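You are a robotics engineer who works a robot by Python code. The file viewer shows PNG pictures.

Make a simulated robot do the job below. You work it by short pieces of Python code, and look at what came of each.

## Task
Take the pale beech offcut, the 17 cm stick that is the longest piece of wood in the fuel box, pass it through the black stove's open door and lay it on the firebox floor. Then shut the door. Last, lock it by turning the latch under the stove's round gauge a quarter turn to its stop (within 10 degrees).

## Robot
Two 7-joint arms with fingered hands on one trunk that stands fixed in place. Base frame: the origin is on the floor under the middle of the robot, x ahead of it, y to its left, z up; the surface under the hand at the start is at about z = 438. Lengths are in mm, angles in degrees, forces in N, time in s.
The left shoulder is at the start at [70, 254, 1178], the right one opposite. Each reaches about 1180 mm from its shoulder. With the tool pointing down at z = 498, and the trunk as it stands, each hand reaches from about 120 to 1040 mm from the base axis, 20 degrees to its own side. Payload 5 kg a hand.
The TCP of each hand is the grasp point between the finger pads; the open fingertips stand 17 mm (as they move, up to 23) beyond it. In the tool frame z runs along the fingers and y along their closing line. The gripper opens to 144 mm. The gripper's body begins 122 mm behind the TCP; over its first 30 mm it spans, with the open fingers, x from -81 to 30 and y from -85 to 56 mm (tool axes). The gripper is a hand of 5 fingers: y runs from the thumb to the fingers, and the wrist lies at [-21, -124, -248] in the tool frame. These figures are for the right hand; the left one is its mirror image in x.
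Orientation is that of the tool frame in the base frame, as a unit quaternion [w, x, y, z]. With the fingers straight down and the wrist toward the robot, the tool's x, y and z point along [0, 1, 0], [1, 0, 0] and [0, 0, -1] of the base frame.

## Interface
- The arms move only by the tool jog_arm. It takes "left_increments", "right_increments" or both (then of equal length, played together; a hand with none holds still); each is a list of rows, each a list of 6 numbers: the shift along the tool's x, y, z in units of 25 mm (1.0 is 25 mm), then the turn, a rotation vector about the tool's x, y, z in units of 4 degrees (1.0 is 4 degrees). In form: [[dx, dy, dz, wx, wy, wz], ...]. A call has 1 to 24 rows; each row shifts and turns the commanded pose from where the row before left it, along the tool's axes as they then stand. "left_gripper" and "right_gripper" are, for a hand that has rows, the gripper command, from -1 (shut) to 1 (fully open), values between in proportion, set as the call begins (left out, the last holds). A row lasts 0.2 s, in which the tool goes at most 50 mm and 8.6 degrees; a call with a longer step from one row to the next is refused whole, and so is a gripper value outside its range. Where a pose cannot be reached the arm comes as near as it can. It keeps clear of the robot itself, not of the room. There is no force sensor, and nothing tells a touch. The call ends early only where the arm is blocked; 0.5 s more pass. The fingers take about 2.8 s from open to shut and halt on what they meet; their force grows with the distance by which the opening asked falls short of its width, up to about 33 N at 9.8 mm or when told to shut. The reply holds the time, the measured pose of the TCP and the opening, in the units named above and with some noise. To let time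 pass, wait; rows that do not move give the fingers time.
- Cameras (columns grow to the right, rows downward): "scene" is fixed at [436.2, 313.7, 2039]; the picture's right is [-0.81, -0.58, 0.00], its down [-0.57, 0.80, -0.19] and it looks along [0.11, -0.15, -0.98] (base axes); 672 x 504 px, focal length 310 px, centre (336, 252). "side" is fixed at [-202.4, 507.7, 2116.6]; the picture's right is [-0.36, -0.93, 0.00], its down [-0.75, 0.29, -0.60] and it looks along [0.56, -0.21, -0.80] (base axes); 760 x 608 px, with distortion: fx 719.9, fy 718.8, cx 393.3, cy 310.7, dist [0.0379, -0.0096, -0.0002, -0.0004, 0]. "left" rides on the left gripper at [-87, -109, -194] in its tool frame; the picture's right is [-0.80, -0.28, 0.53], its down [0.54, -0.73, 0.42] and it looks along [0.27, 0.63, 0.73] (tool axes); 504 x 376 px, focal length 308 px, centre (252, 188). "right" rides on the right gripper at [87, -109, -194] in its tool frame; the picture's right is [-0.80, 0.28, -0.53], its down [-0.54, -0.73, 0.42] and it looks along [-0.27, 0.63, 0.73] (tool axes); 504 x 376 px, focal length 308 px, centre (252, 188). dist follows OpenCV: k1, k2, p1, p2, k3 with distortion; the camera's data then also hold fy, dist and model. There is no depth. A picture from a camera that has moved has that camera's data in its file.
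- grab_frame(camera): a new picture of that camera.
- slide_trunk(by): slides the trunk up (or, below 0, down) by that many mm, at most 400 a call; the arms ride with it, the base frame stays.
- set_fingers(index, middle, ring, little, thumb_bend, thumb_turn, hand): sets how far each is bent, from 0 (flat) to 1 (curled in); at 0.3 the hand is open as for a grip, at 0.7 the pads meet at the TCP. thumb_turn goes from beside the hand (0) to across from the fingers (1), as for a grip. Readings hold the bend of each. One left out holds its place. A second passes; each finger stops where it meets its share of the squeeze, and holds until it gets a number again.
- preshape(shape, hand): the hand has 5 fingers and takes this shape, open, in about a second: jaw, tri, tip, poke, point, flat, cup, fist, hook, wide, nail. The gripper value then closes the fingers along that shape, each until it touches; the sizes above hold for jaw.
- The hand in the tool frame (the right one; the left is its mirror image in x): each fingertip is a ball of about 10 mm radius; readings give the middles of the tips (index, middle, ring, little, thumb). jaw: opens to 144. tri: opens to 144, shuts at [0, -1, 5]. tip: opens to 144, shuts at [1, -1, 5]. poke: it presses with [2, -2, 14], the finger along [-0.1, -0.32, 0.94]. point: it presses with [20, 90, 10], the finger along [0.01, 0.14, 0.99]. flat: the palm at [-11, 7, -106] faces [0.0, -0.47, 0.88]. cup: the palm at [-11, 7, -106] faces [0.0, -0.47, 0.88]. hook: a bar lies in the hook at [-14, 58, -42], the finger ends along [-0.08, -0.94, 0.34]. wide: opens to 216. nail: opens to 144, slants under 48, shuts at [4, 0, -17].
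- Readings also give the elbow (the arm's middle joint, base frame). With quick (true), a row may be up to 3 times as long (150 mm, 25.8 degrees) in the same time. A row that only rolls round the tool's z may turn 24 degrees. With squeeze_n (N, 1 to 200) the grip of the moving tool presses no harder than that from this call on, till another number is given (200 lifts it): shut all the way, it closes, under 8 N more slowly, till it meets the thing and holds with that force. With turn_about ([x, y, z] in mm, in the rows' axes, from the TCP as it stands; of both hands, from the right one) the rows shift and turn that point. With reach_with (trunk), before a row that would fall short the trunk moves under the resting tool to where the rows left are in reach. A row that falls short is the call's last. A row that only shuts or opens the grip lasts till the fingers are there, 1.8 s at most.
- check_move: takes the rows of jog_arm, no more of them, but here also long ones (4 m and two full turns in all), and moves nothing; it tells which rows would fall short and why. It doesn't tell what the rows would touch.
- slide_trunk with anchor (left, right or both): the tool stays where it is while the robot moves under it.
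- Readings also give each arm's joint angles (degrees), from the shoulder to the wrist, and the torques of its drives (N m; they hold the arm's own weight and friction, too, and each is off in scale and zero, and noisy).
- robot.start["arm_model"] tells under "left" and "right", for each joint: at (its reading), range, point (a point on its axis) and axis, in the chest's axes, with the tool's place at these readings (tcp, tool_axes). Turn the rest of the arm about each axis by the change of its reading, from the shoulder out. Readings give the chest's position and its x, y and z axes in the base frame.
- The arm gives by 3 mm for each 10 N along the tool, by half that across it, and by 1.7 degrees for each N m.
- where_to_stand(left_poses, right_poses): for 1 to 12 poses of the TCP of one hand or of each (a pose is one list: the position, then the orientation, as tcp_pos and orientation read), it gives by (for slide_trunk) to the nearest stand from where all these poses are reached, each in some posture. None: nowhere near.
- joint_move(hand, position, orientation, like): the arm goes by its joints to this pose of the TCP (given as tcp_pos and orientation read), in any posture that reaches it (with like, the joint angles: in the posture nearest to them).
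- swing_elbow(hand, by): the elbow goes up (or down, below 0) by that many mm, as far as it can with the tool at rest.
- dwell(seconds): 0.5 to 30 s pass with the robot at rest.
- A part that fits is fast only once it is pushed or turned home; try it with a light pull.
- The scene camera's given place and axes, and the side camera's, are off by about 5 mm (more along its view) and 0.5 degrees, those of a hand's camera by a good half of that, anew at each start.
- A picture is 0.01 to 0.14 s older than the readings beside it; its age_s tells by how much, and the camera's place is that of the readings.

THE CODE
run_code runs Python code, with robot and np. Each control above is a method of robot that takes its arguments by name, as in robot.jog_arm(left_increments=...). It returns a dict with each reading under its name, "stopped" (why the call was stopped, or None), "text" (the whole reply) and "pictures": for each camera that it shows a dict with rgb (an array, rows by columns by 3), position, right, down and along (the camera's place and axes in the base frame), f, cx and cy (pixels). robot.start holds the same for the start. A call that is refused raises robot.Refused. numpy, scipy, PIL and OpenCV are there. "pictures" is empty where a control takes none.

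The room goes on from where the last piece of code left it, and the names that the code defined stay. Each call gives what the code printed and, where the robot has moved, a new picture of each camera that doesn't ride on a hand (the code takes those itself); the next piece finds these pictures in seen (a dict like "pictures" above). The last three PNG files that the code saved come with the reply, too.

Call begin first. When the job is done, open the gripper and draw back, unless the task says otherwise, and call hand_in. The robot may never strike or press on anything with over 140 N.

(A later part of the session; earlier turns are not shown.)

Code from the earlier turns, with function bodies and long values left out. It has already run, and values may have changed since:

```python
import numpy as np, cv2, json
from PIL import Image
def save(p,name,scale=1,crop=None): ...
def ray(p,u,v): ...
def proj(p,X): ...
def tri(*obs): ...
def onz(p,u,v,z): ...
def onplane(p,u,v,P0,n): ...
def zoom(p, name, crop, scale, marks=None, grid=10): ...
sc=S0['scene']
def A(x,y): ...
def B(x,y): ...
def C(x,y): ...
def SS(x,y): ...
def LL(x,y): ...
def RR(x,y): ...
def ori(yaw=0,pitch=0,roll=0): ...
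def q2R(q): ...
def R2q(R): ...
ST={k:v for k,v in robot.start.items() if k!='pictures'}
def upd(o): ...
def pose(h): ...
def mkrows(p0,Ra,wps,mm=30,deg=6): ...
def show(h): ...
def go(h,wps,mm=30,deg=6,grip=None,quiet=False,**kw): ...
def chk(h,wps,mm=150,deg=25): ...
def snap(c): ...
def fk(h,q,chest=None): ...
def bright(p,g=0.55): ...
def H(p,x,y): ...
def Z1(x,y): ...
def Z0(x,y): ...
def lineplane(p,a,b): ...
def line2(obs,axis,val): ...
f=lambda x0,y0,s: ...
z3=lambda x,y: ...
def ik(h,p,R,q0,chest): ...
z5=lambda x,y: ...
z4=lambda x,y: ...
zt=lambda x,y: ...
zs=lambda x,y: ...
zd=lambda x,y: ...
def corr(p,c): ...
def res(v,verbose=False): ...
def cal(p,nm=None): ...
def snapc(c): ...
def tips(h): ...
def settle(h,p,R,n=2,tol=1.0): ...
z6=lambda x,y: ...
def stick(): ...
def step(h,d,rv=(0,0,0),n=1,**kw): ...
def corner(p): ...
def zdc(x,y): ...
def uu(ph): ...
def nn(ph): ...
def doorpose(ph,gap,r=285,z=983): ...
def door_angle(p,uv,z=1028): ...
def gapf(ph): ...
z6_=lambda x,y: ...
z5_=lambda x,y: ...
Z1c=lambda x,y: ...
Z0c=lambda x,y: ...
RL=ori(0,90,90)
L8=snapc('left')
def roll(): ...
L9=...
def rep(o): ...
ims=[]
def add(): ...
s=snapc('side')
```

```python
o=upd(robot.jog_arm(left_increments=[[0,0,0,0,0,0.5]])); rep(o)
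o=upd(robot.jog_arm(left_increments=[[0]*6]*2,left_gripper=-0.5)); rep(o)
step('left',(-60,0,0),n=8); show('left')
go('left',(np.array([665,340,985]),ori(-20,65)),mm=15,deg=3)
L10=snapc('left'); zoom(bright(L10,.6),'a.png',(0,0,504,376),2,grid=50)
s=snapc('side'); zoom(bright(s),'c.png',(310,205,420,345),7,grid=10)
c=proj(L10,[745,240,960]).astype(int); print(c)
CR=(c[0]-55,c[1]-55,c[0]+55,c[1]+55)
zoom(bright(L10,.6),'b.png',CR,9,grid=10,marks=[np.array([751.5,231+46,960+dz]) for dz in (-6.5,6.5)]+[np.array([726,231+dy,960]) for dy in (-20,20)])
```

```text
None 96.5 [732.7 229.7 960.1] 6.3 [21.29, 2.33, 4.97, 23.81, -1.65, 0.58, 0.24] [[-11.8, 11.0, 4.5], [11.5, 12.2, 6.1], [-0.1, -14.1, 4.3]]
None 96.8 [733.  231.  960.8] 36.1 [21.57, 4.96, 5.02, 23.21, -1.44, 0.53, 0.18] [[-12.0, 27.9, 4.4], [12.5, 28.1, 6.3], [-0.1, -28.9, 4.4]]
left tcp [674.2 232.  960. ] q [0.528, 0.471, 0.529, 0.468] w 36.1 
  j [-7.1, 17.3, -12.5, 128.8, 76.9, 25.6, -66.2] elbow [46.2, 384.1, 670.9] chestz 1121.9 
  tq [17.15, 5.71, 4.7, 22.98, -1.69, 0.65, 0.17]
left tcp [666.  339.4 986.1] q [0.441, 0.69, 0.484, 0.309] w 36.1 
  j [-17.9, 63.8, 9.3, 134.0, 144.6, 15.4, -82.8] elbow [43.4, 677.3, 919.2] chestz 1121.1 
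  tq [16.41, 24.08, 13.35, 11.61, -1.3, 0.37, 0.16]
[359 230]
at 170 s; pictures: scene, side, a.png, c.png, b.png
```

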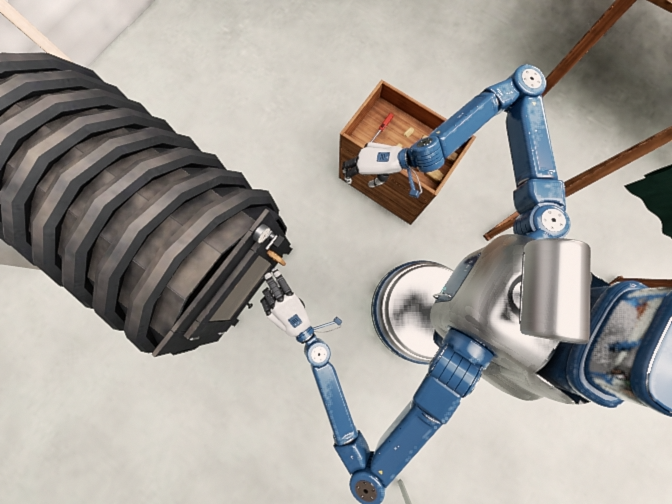

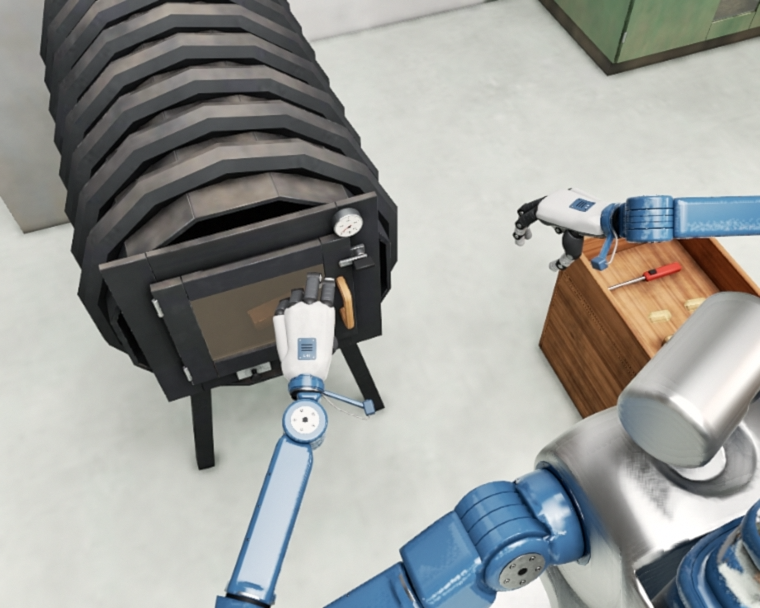

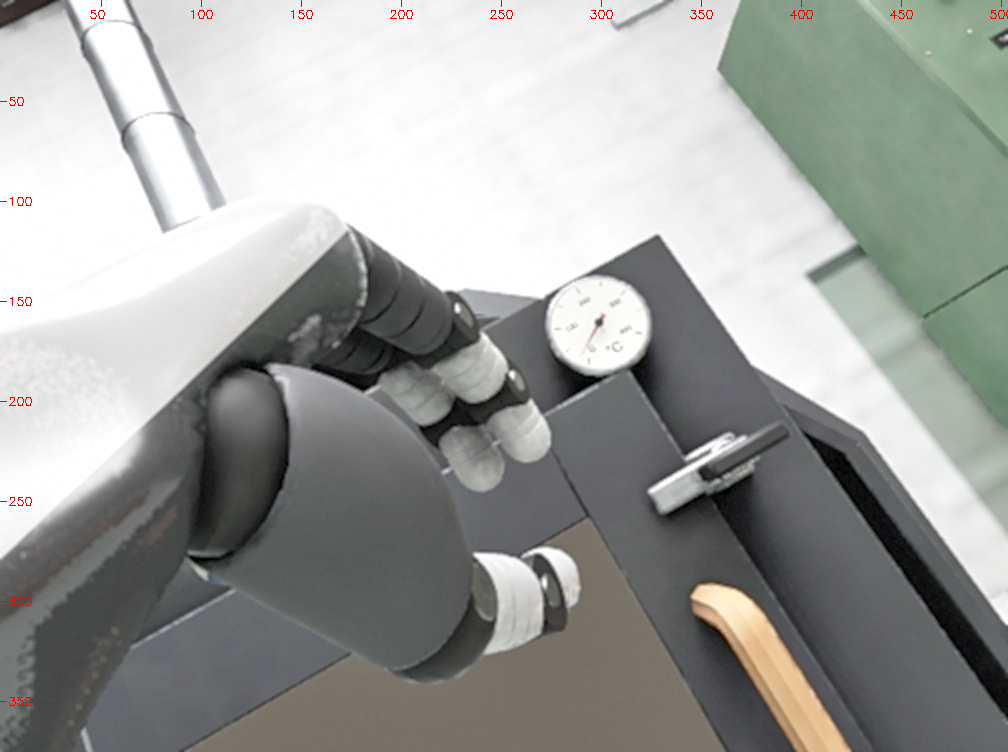

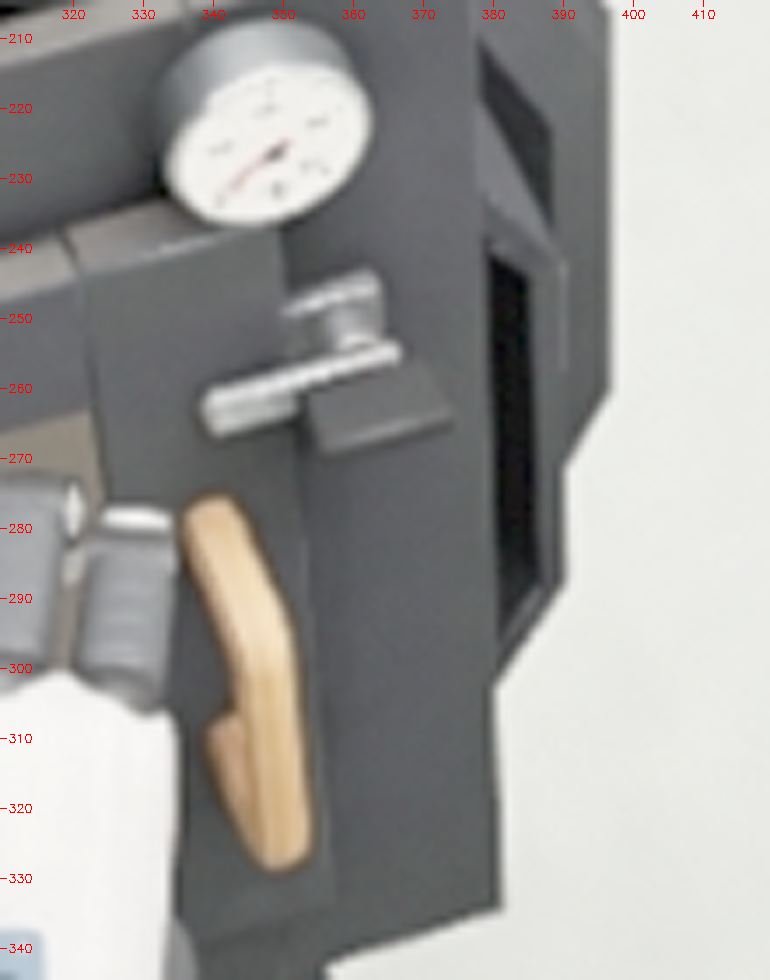

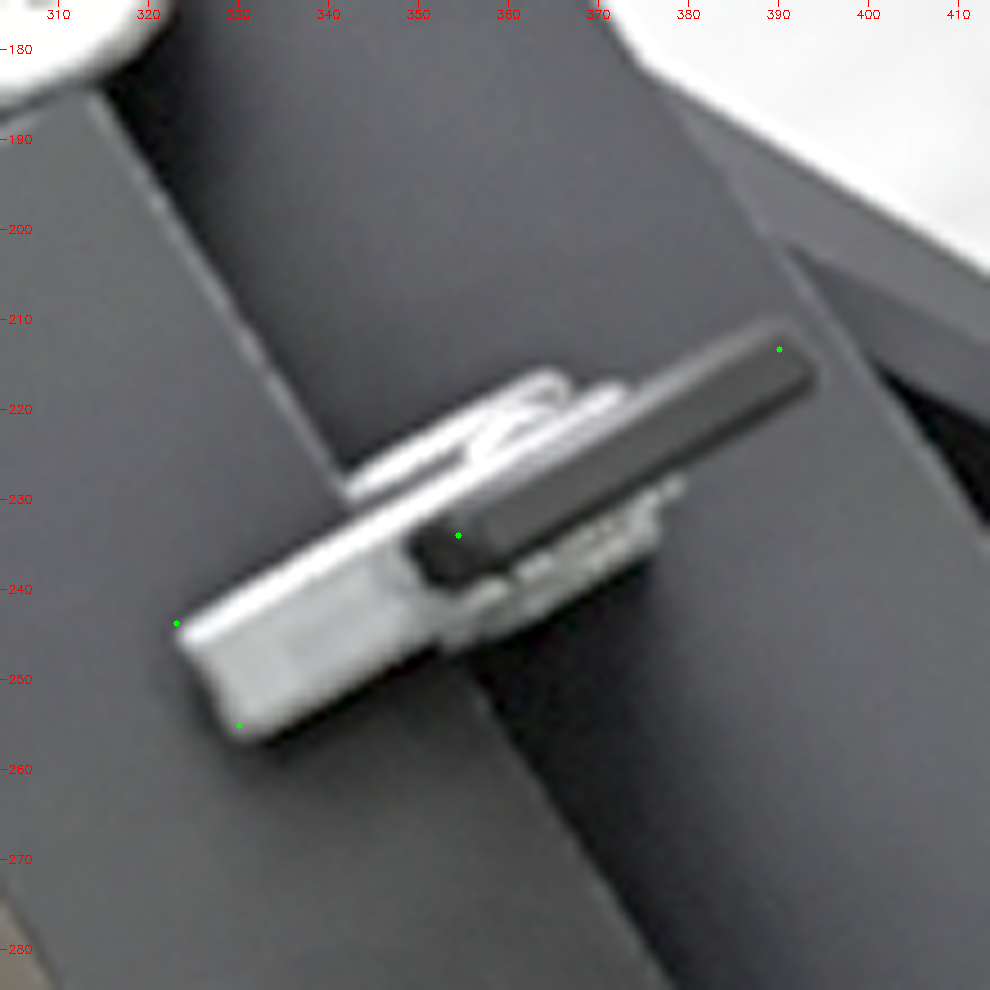

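```python
zb=lambda x,y:(L10,CR[0]+x/9-.5,CR[1]+y/9-.5)
for nm,a,b,xx in [('tongue top edge',(185,630),(615,387),752),('grip lower edge',(490,577),(815,386),726)]:
    P1=onplane(*zb(*a),[xx,0,0],[1,0,0]);P2=onplane(*zb(*b),[xx,0,0],[1,0,0]); d=P1-P2
    print(nm,P1,P2,'turn from upright',round(np.degrees(np.arctan2(d[1],d[2])),1))
w=[(np.array([600,430,1010]),ori(-20,45)),(np.array([540,520,1060]),ori(-10,20))]
o=chk('left',w,mm=40,deg=8)
if 'fall short' not in o['text']: go('left',w,mm=20,deg=4)
upd(robot.jog_arm(left_increments=[[0]*6]*2,right_increments=[[0]*6]*2,left_gripper=1,right_gripper=1))
upd(robot.dwell(seconds=3)); show('left'); show('right')
sE=snapc('scene'); dE=snapc('side')
ims=[cv2.resize(np.ascontiguousarray(x['rgb'][70:230,330:490]),None,fx=3.3,fy=3.3,interpolation=cv2.INTER_CUBIC) for x in (sc,sE)]
Image.fromarray(np.hstack(ims)).save('a.png')
zoom(bright(dE,.7),'b.png',(130,190,410,420),3.5,grid=0)
```

```text
tongue top edge [752.  276.4 965.5] [752.  218.9 964.9] turn from upright 89.4
grip lower edge [726.  250.6 954.8] [726.  210.1 955. ] turn from upright 90.2
left hand would fall short: row 2, 3, 4, 5, 6, 7 (row 2: joint 1, 5 at its end (1 is at the shoulder); short by 5.0 mm and 1.0 degrees; another posture of the arm reaches the last pose; with reach_with the robot looks for a place from which the rows are in reach)
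left fingertips at the last pose, as now bent (base frame): [[565.0, 504.0, 1065.0], [569.0, 527.0, 1064.0], [510.0, 562.0, 1131.0], [508.0, 579.0, 1138.0], [514.0, 525.0, 1046.0]]
left tcp [666.  339.5 985.8] q [0.441, 0.69, 0.484, 0.309] w 139.2 
  j [-18.0, 63.7, 9.3, 134.0, 144.6, 15.4, -82.8] elbow [43.4, 677.3, 919.2] chestz 1121.1 
  tq [16.43, 23.49, 13.8, 11.67, -1.24, 0.35, 0.21]
right tcp [ 631.9 -121.7  973. ] q [0.066, 0.532, 0.837, 0.108] w 137.5 
  j [88.6, 57.7, -78.6, 135.5, 53.8, -67.3, 59.3] elbow [351.6, -628.8, 1124.1] chestz 1121.1 
  tq [28.16, -0.64, 19.4, 1.36, -2.14, 1.5, 0.09]
at 180 s; pictures: scene, side, a.png, b.png
```

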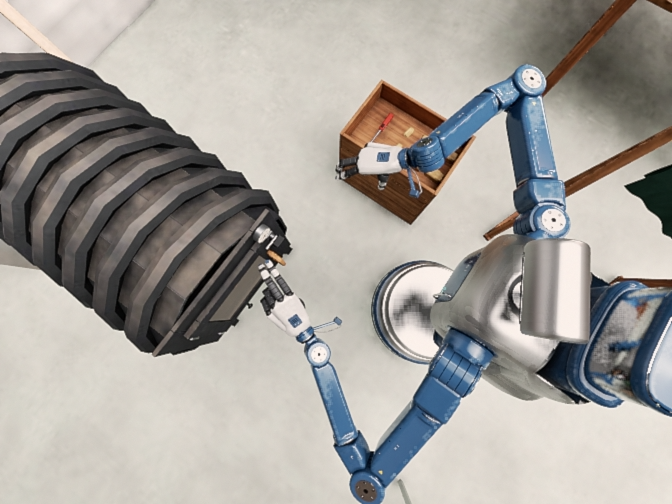

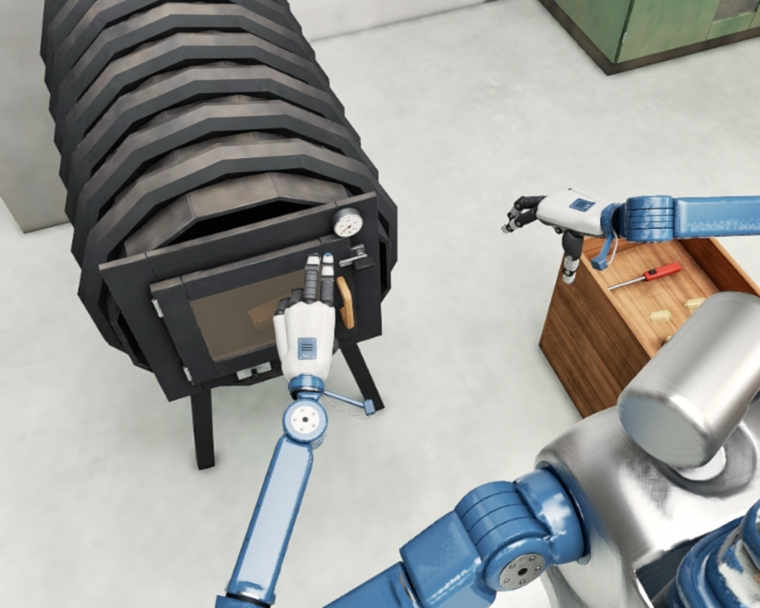

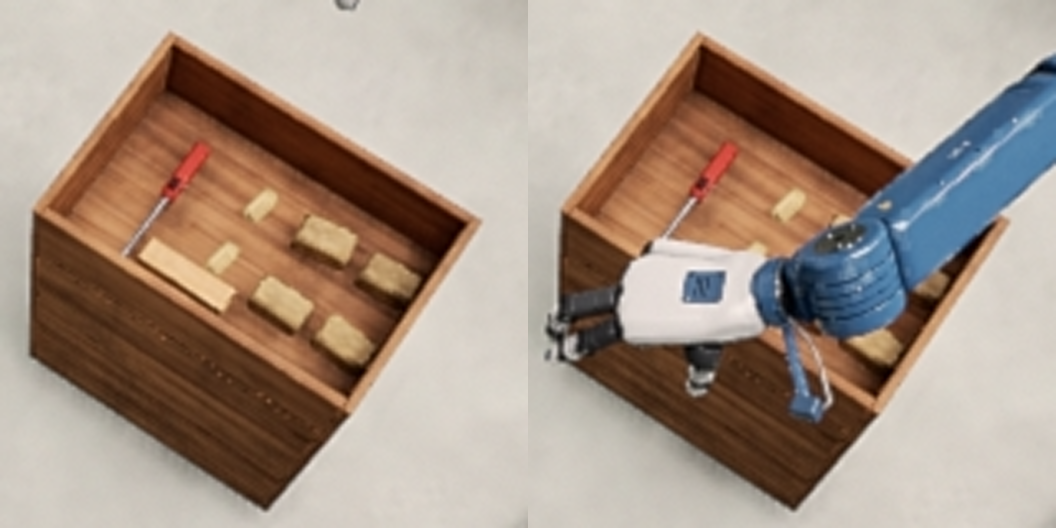

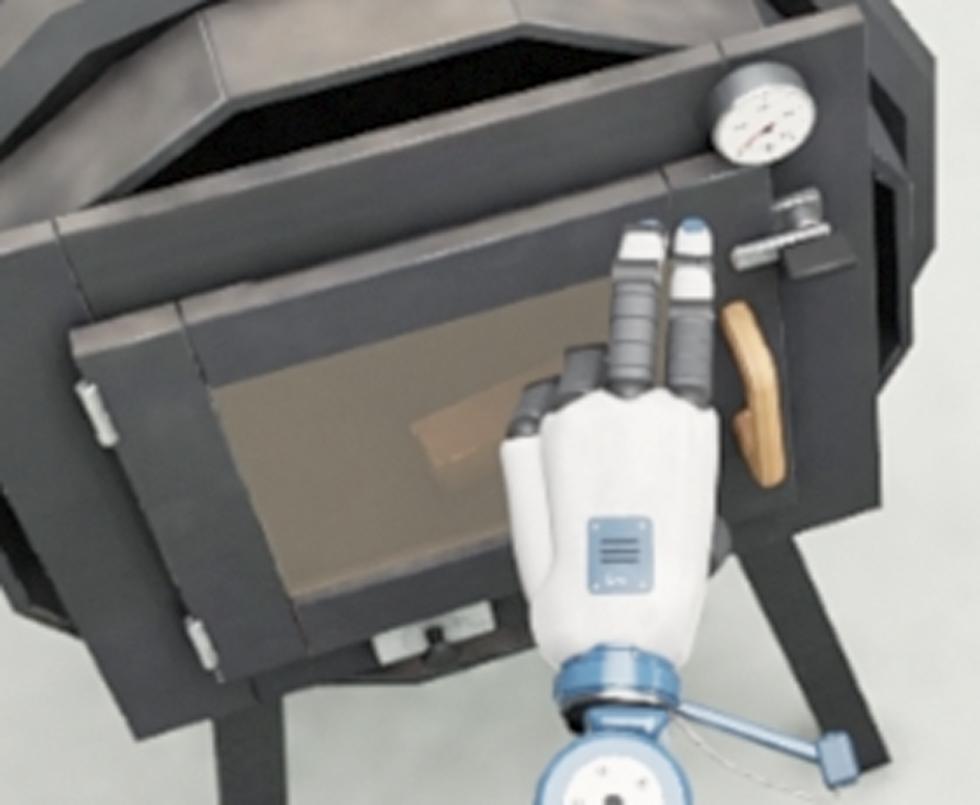

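```python
opts=[[(np.array([620,480,990]),ori(-15,68)),(np.array([530,640,990]),ori(0,68))],
      [(np.array([620,420,900]),ori(-20,68)),(np.array([530,560,850]),ori(-10,68))],
      [(np.array([620,480,1050]),ori(-20,70)),(np.array([520,600,1100]),ori(-20,70))],
      [(np.array([620,440,990]),ori(-20,75)),(np.array([540,520,990]),ori(-30,80))]]
for w in opts:
    o=chk('left',w,mm=30,deg=5)
    if 'fall short' not in o['text']:
        go('left',w,mm=20,deg=3); break
upd(robot.dwell(seconds=2))
dE=snapc('side'); zoom(bright(dE,.7),'b.png',(130,190,410,420),3.5,grid=0)
```

```text
every row is in reach
left fingertips at the last pose, as now bent (base frame): [[565.0, 628.0, 1064.0], [566.0, 652.0, 1064.0], [452.0, 677.0, 1011.0], [443.0, 693.0, 1012.0], [501.0, 641.0, 912.0]]
left tcp [530.  641.3 988.9] q [0.397, 0.587, 0.585, 0.394] w 139.2 
  j [-44.6, 38.8, 54.3, 126.0, 140.7, -8.6, -78.0] elbow [-158.1, 569.0, 861.0] chestz 1120.6 
  tq [-0.15, 20.88, 13.45, 13.41, 0.46, 0.52, 0.23]
at 189 s; pictures: scene, side, b.png
```

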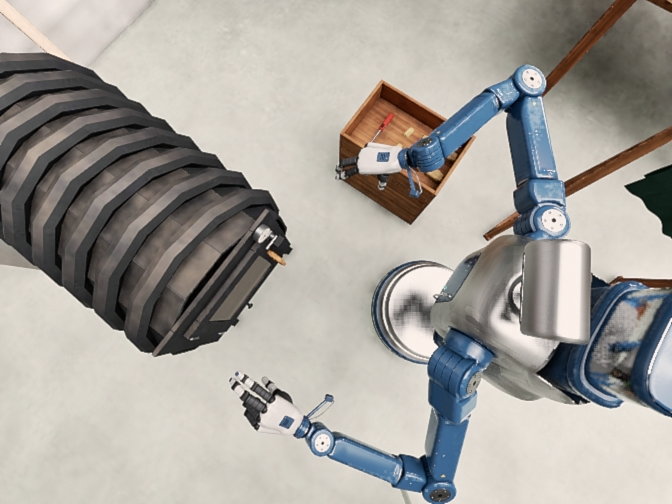

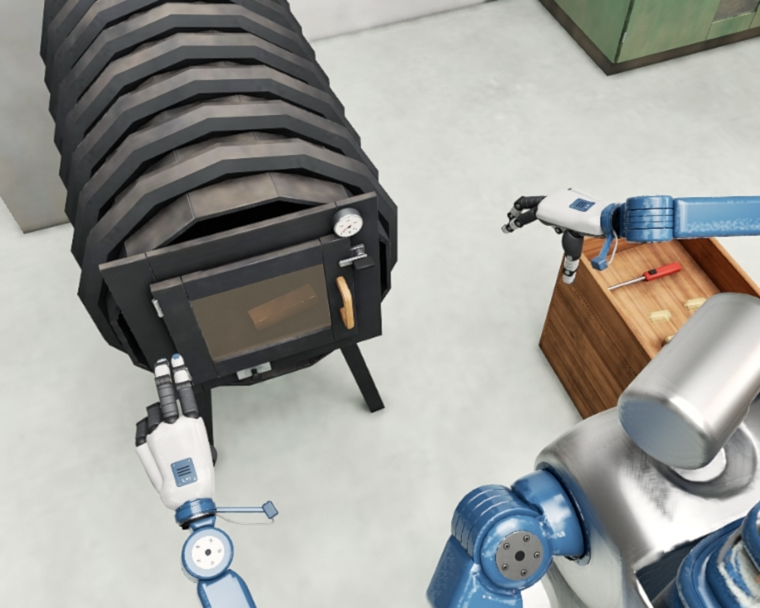

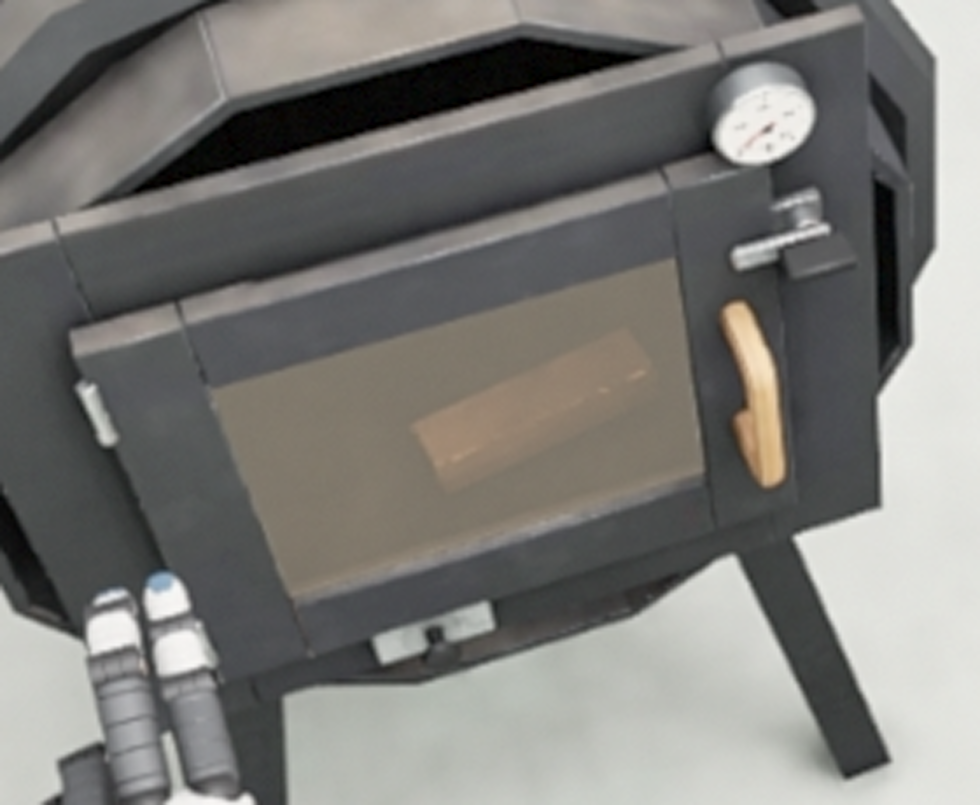

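Request:
hand_in()

```text
Handed in.
```

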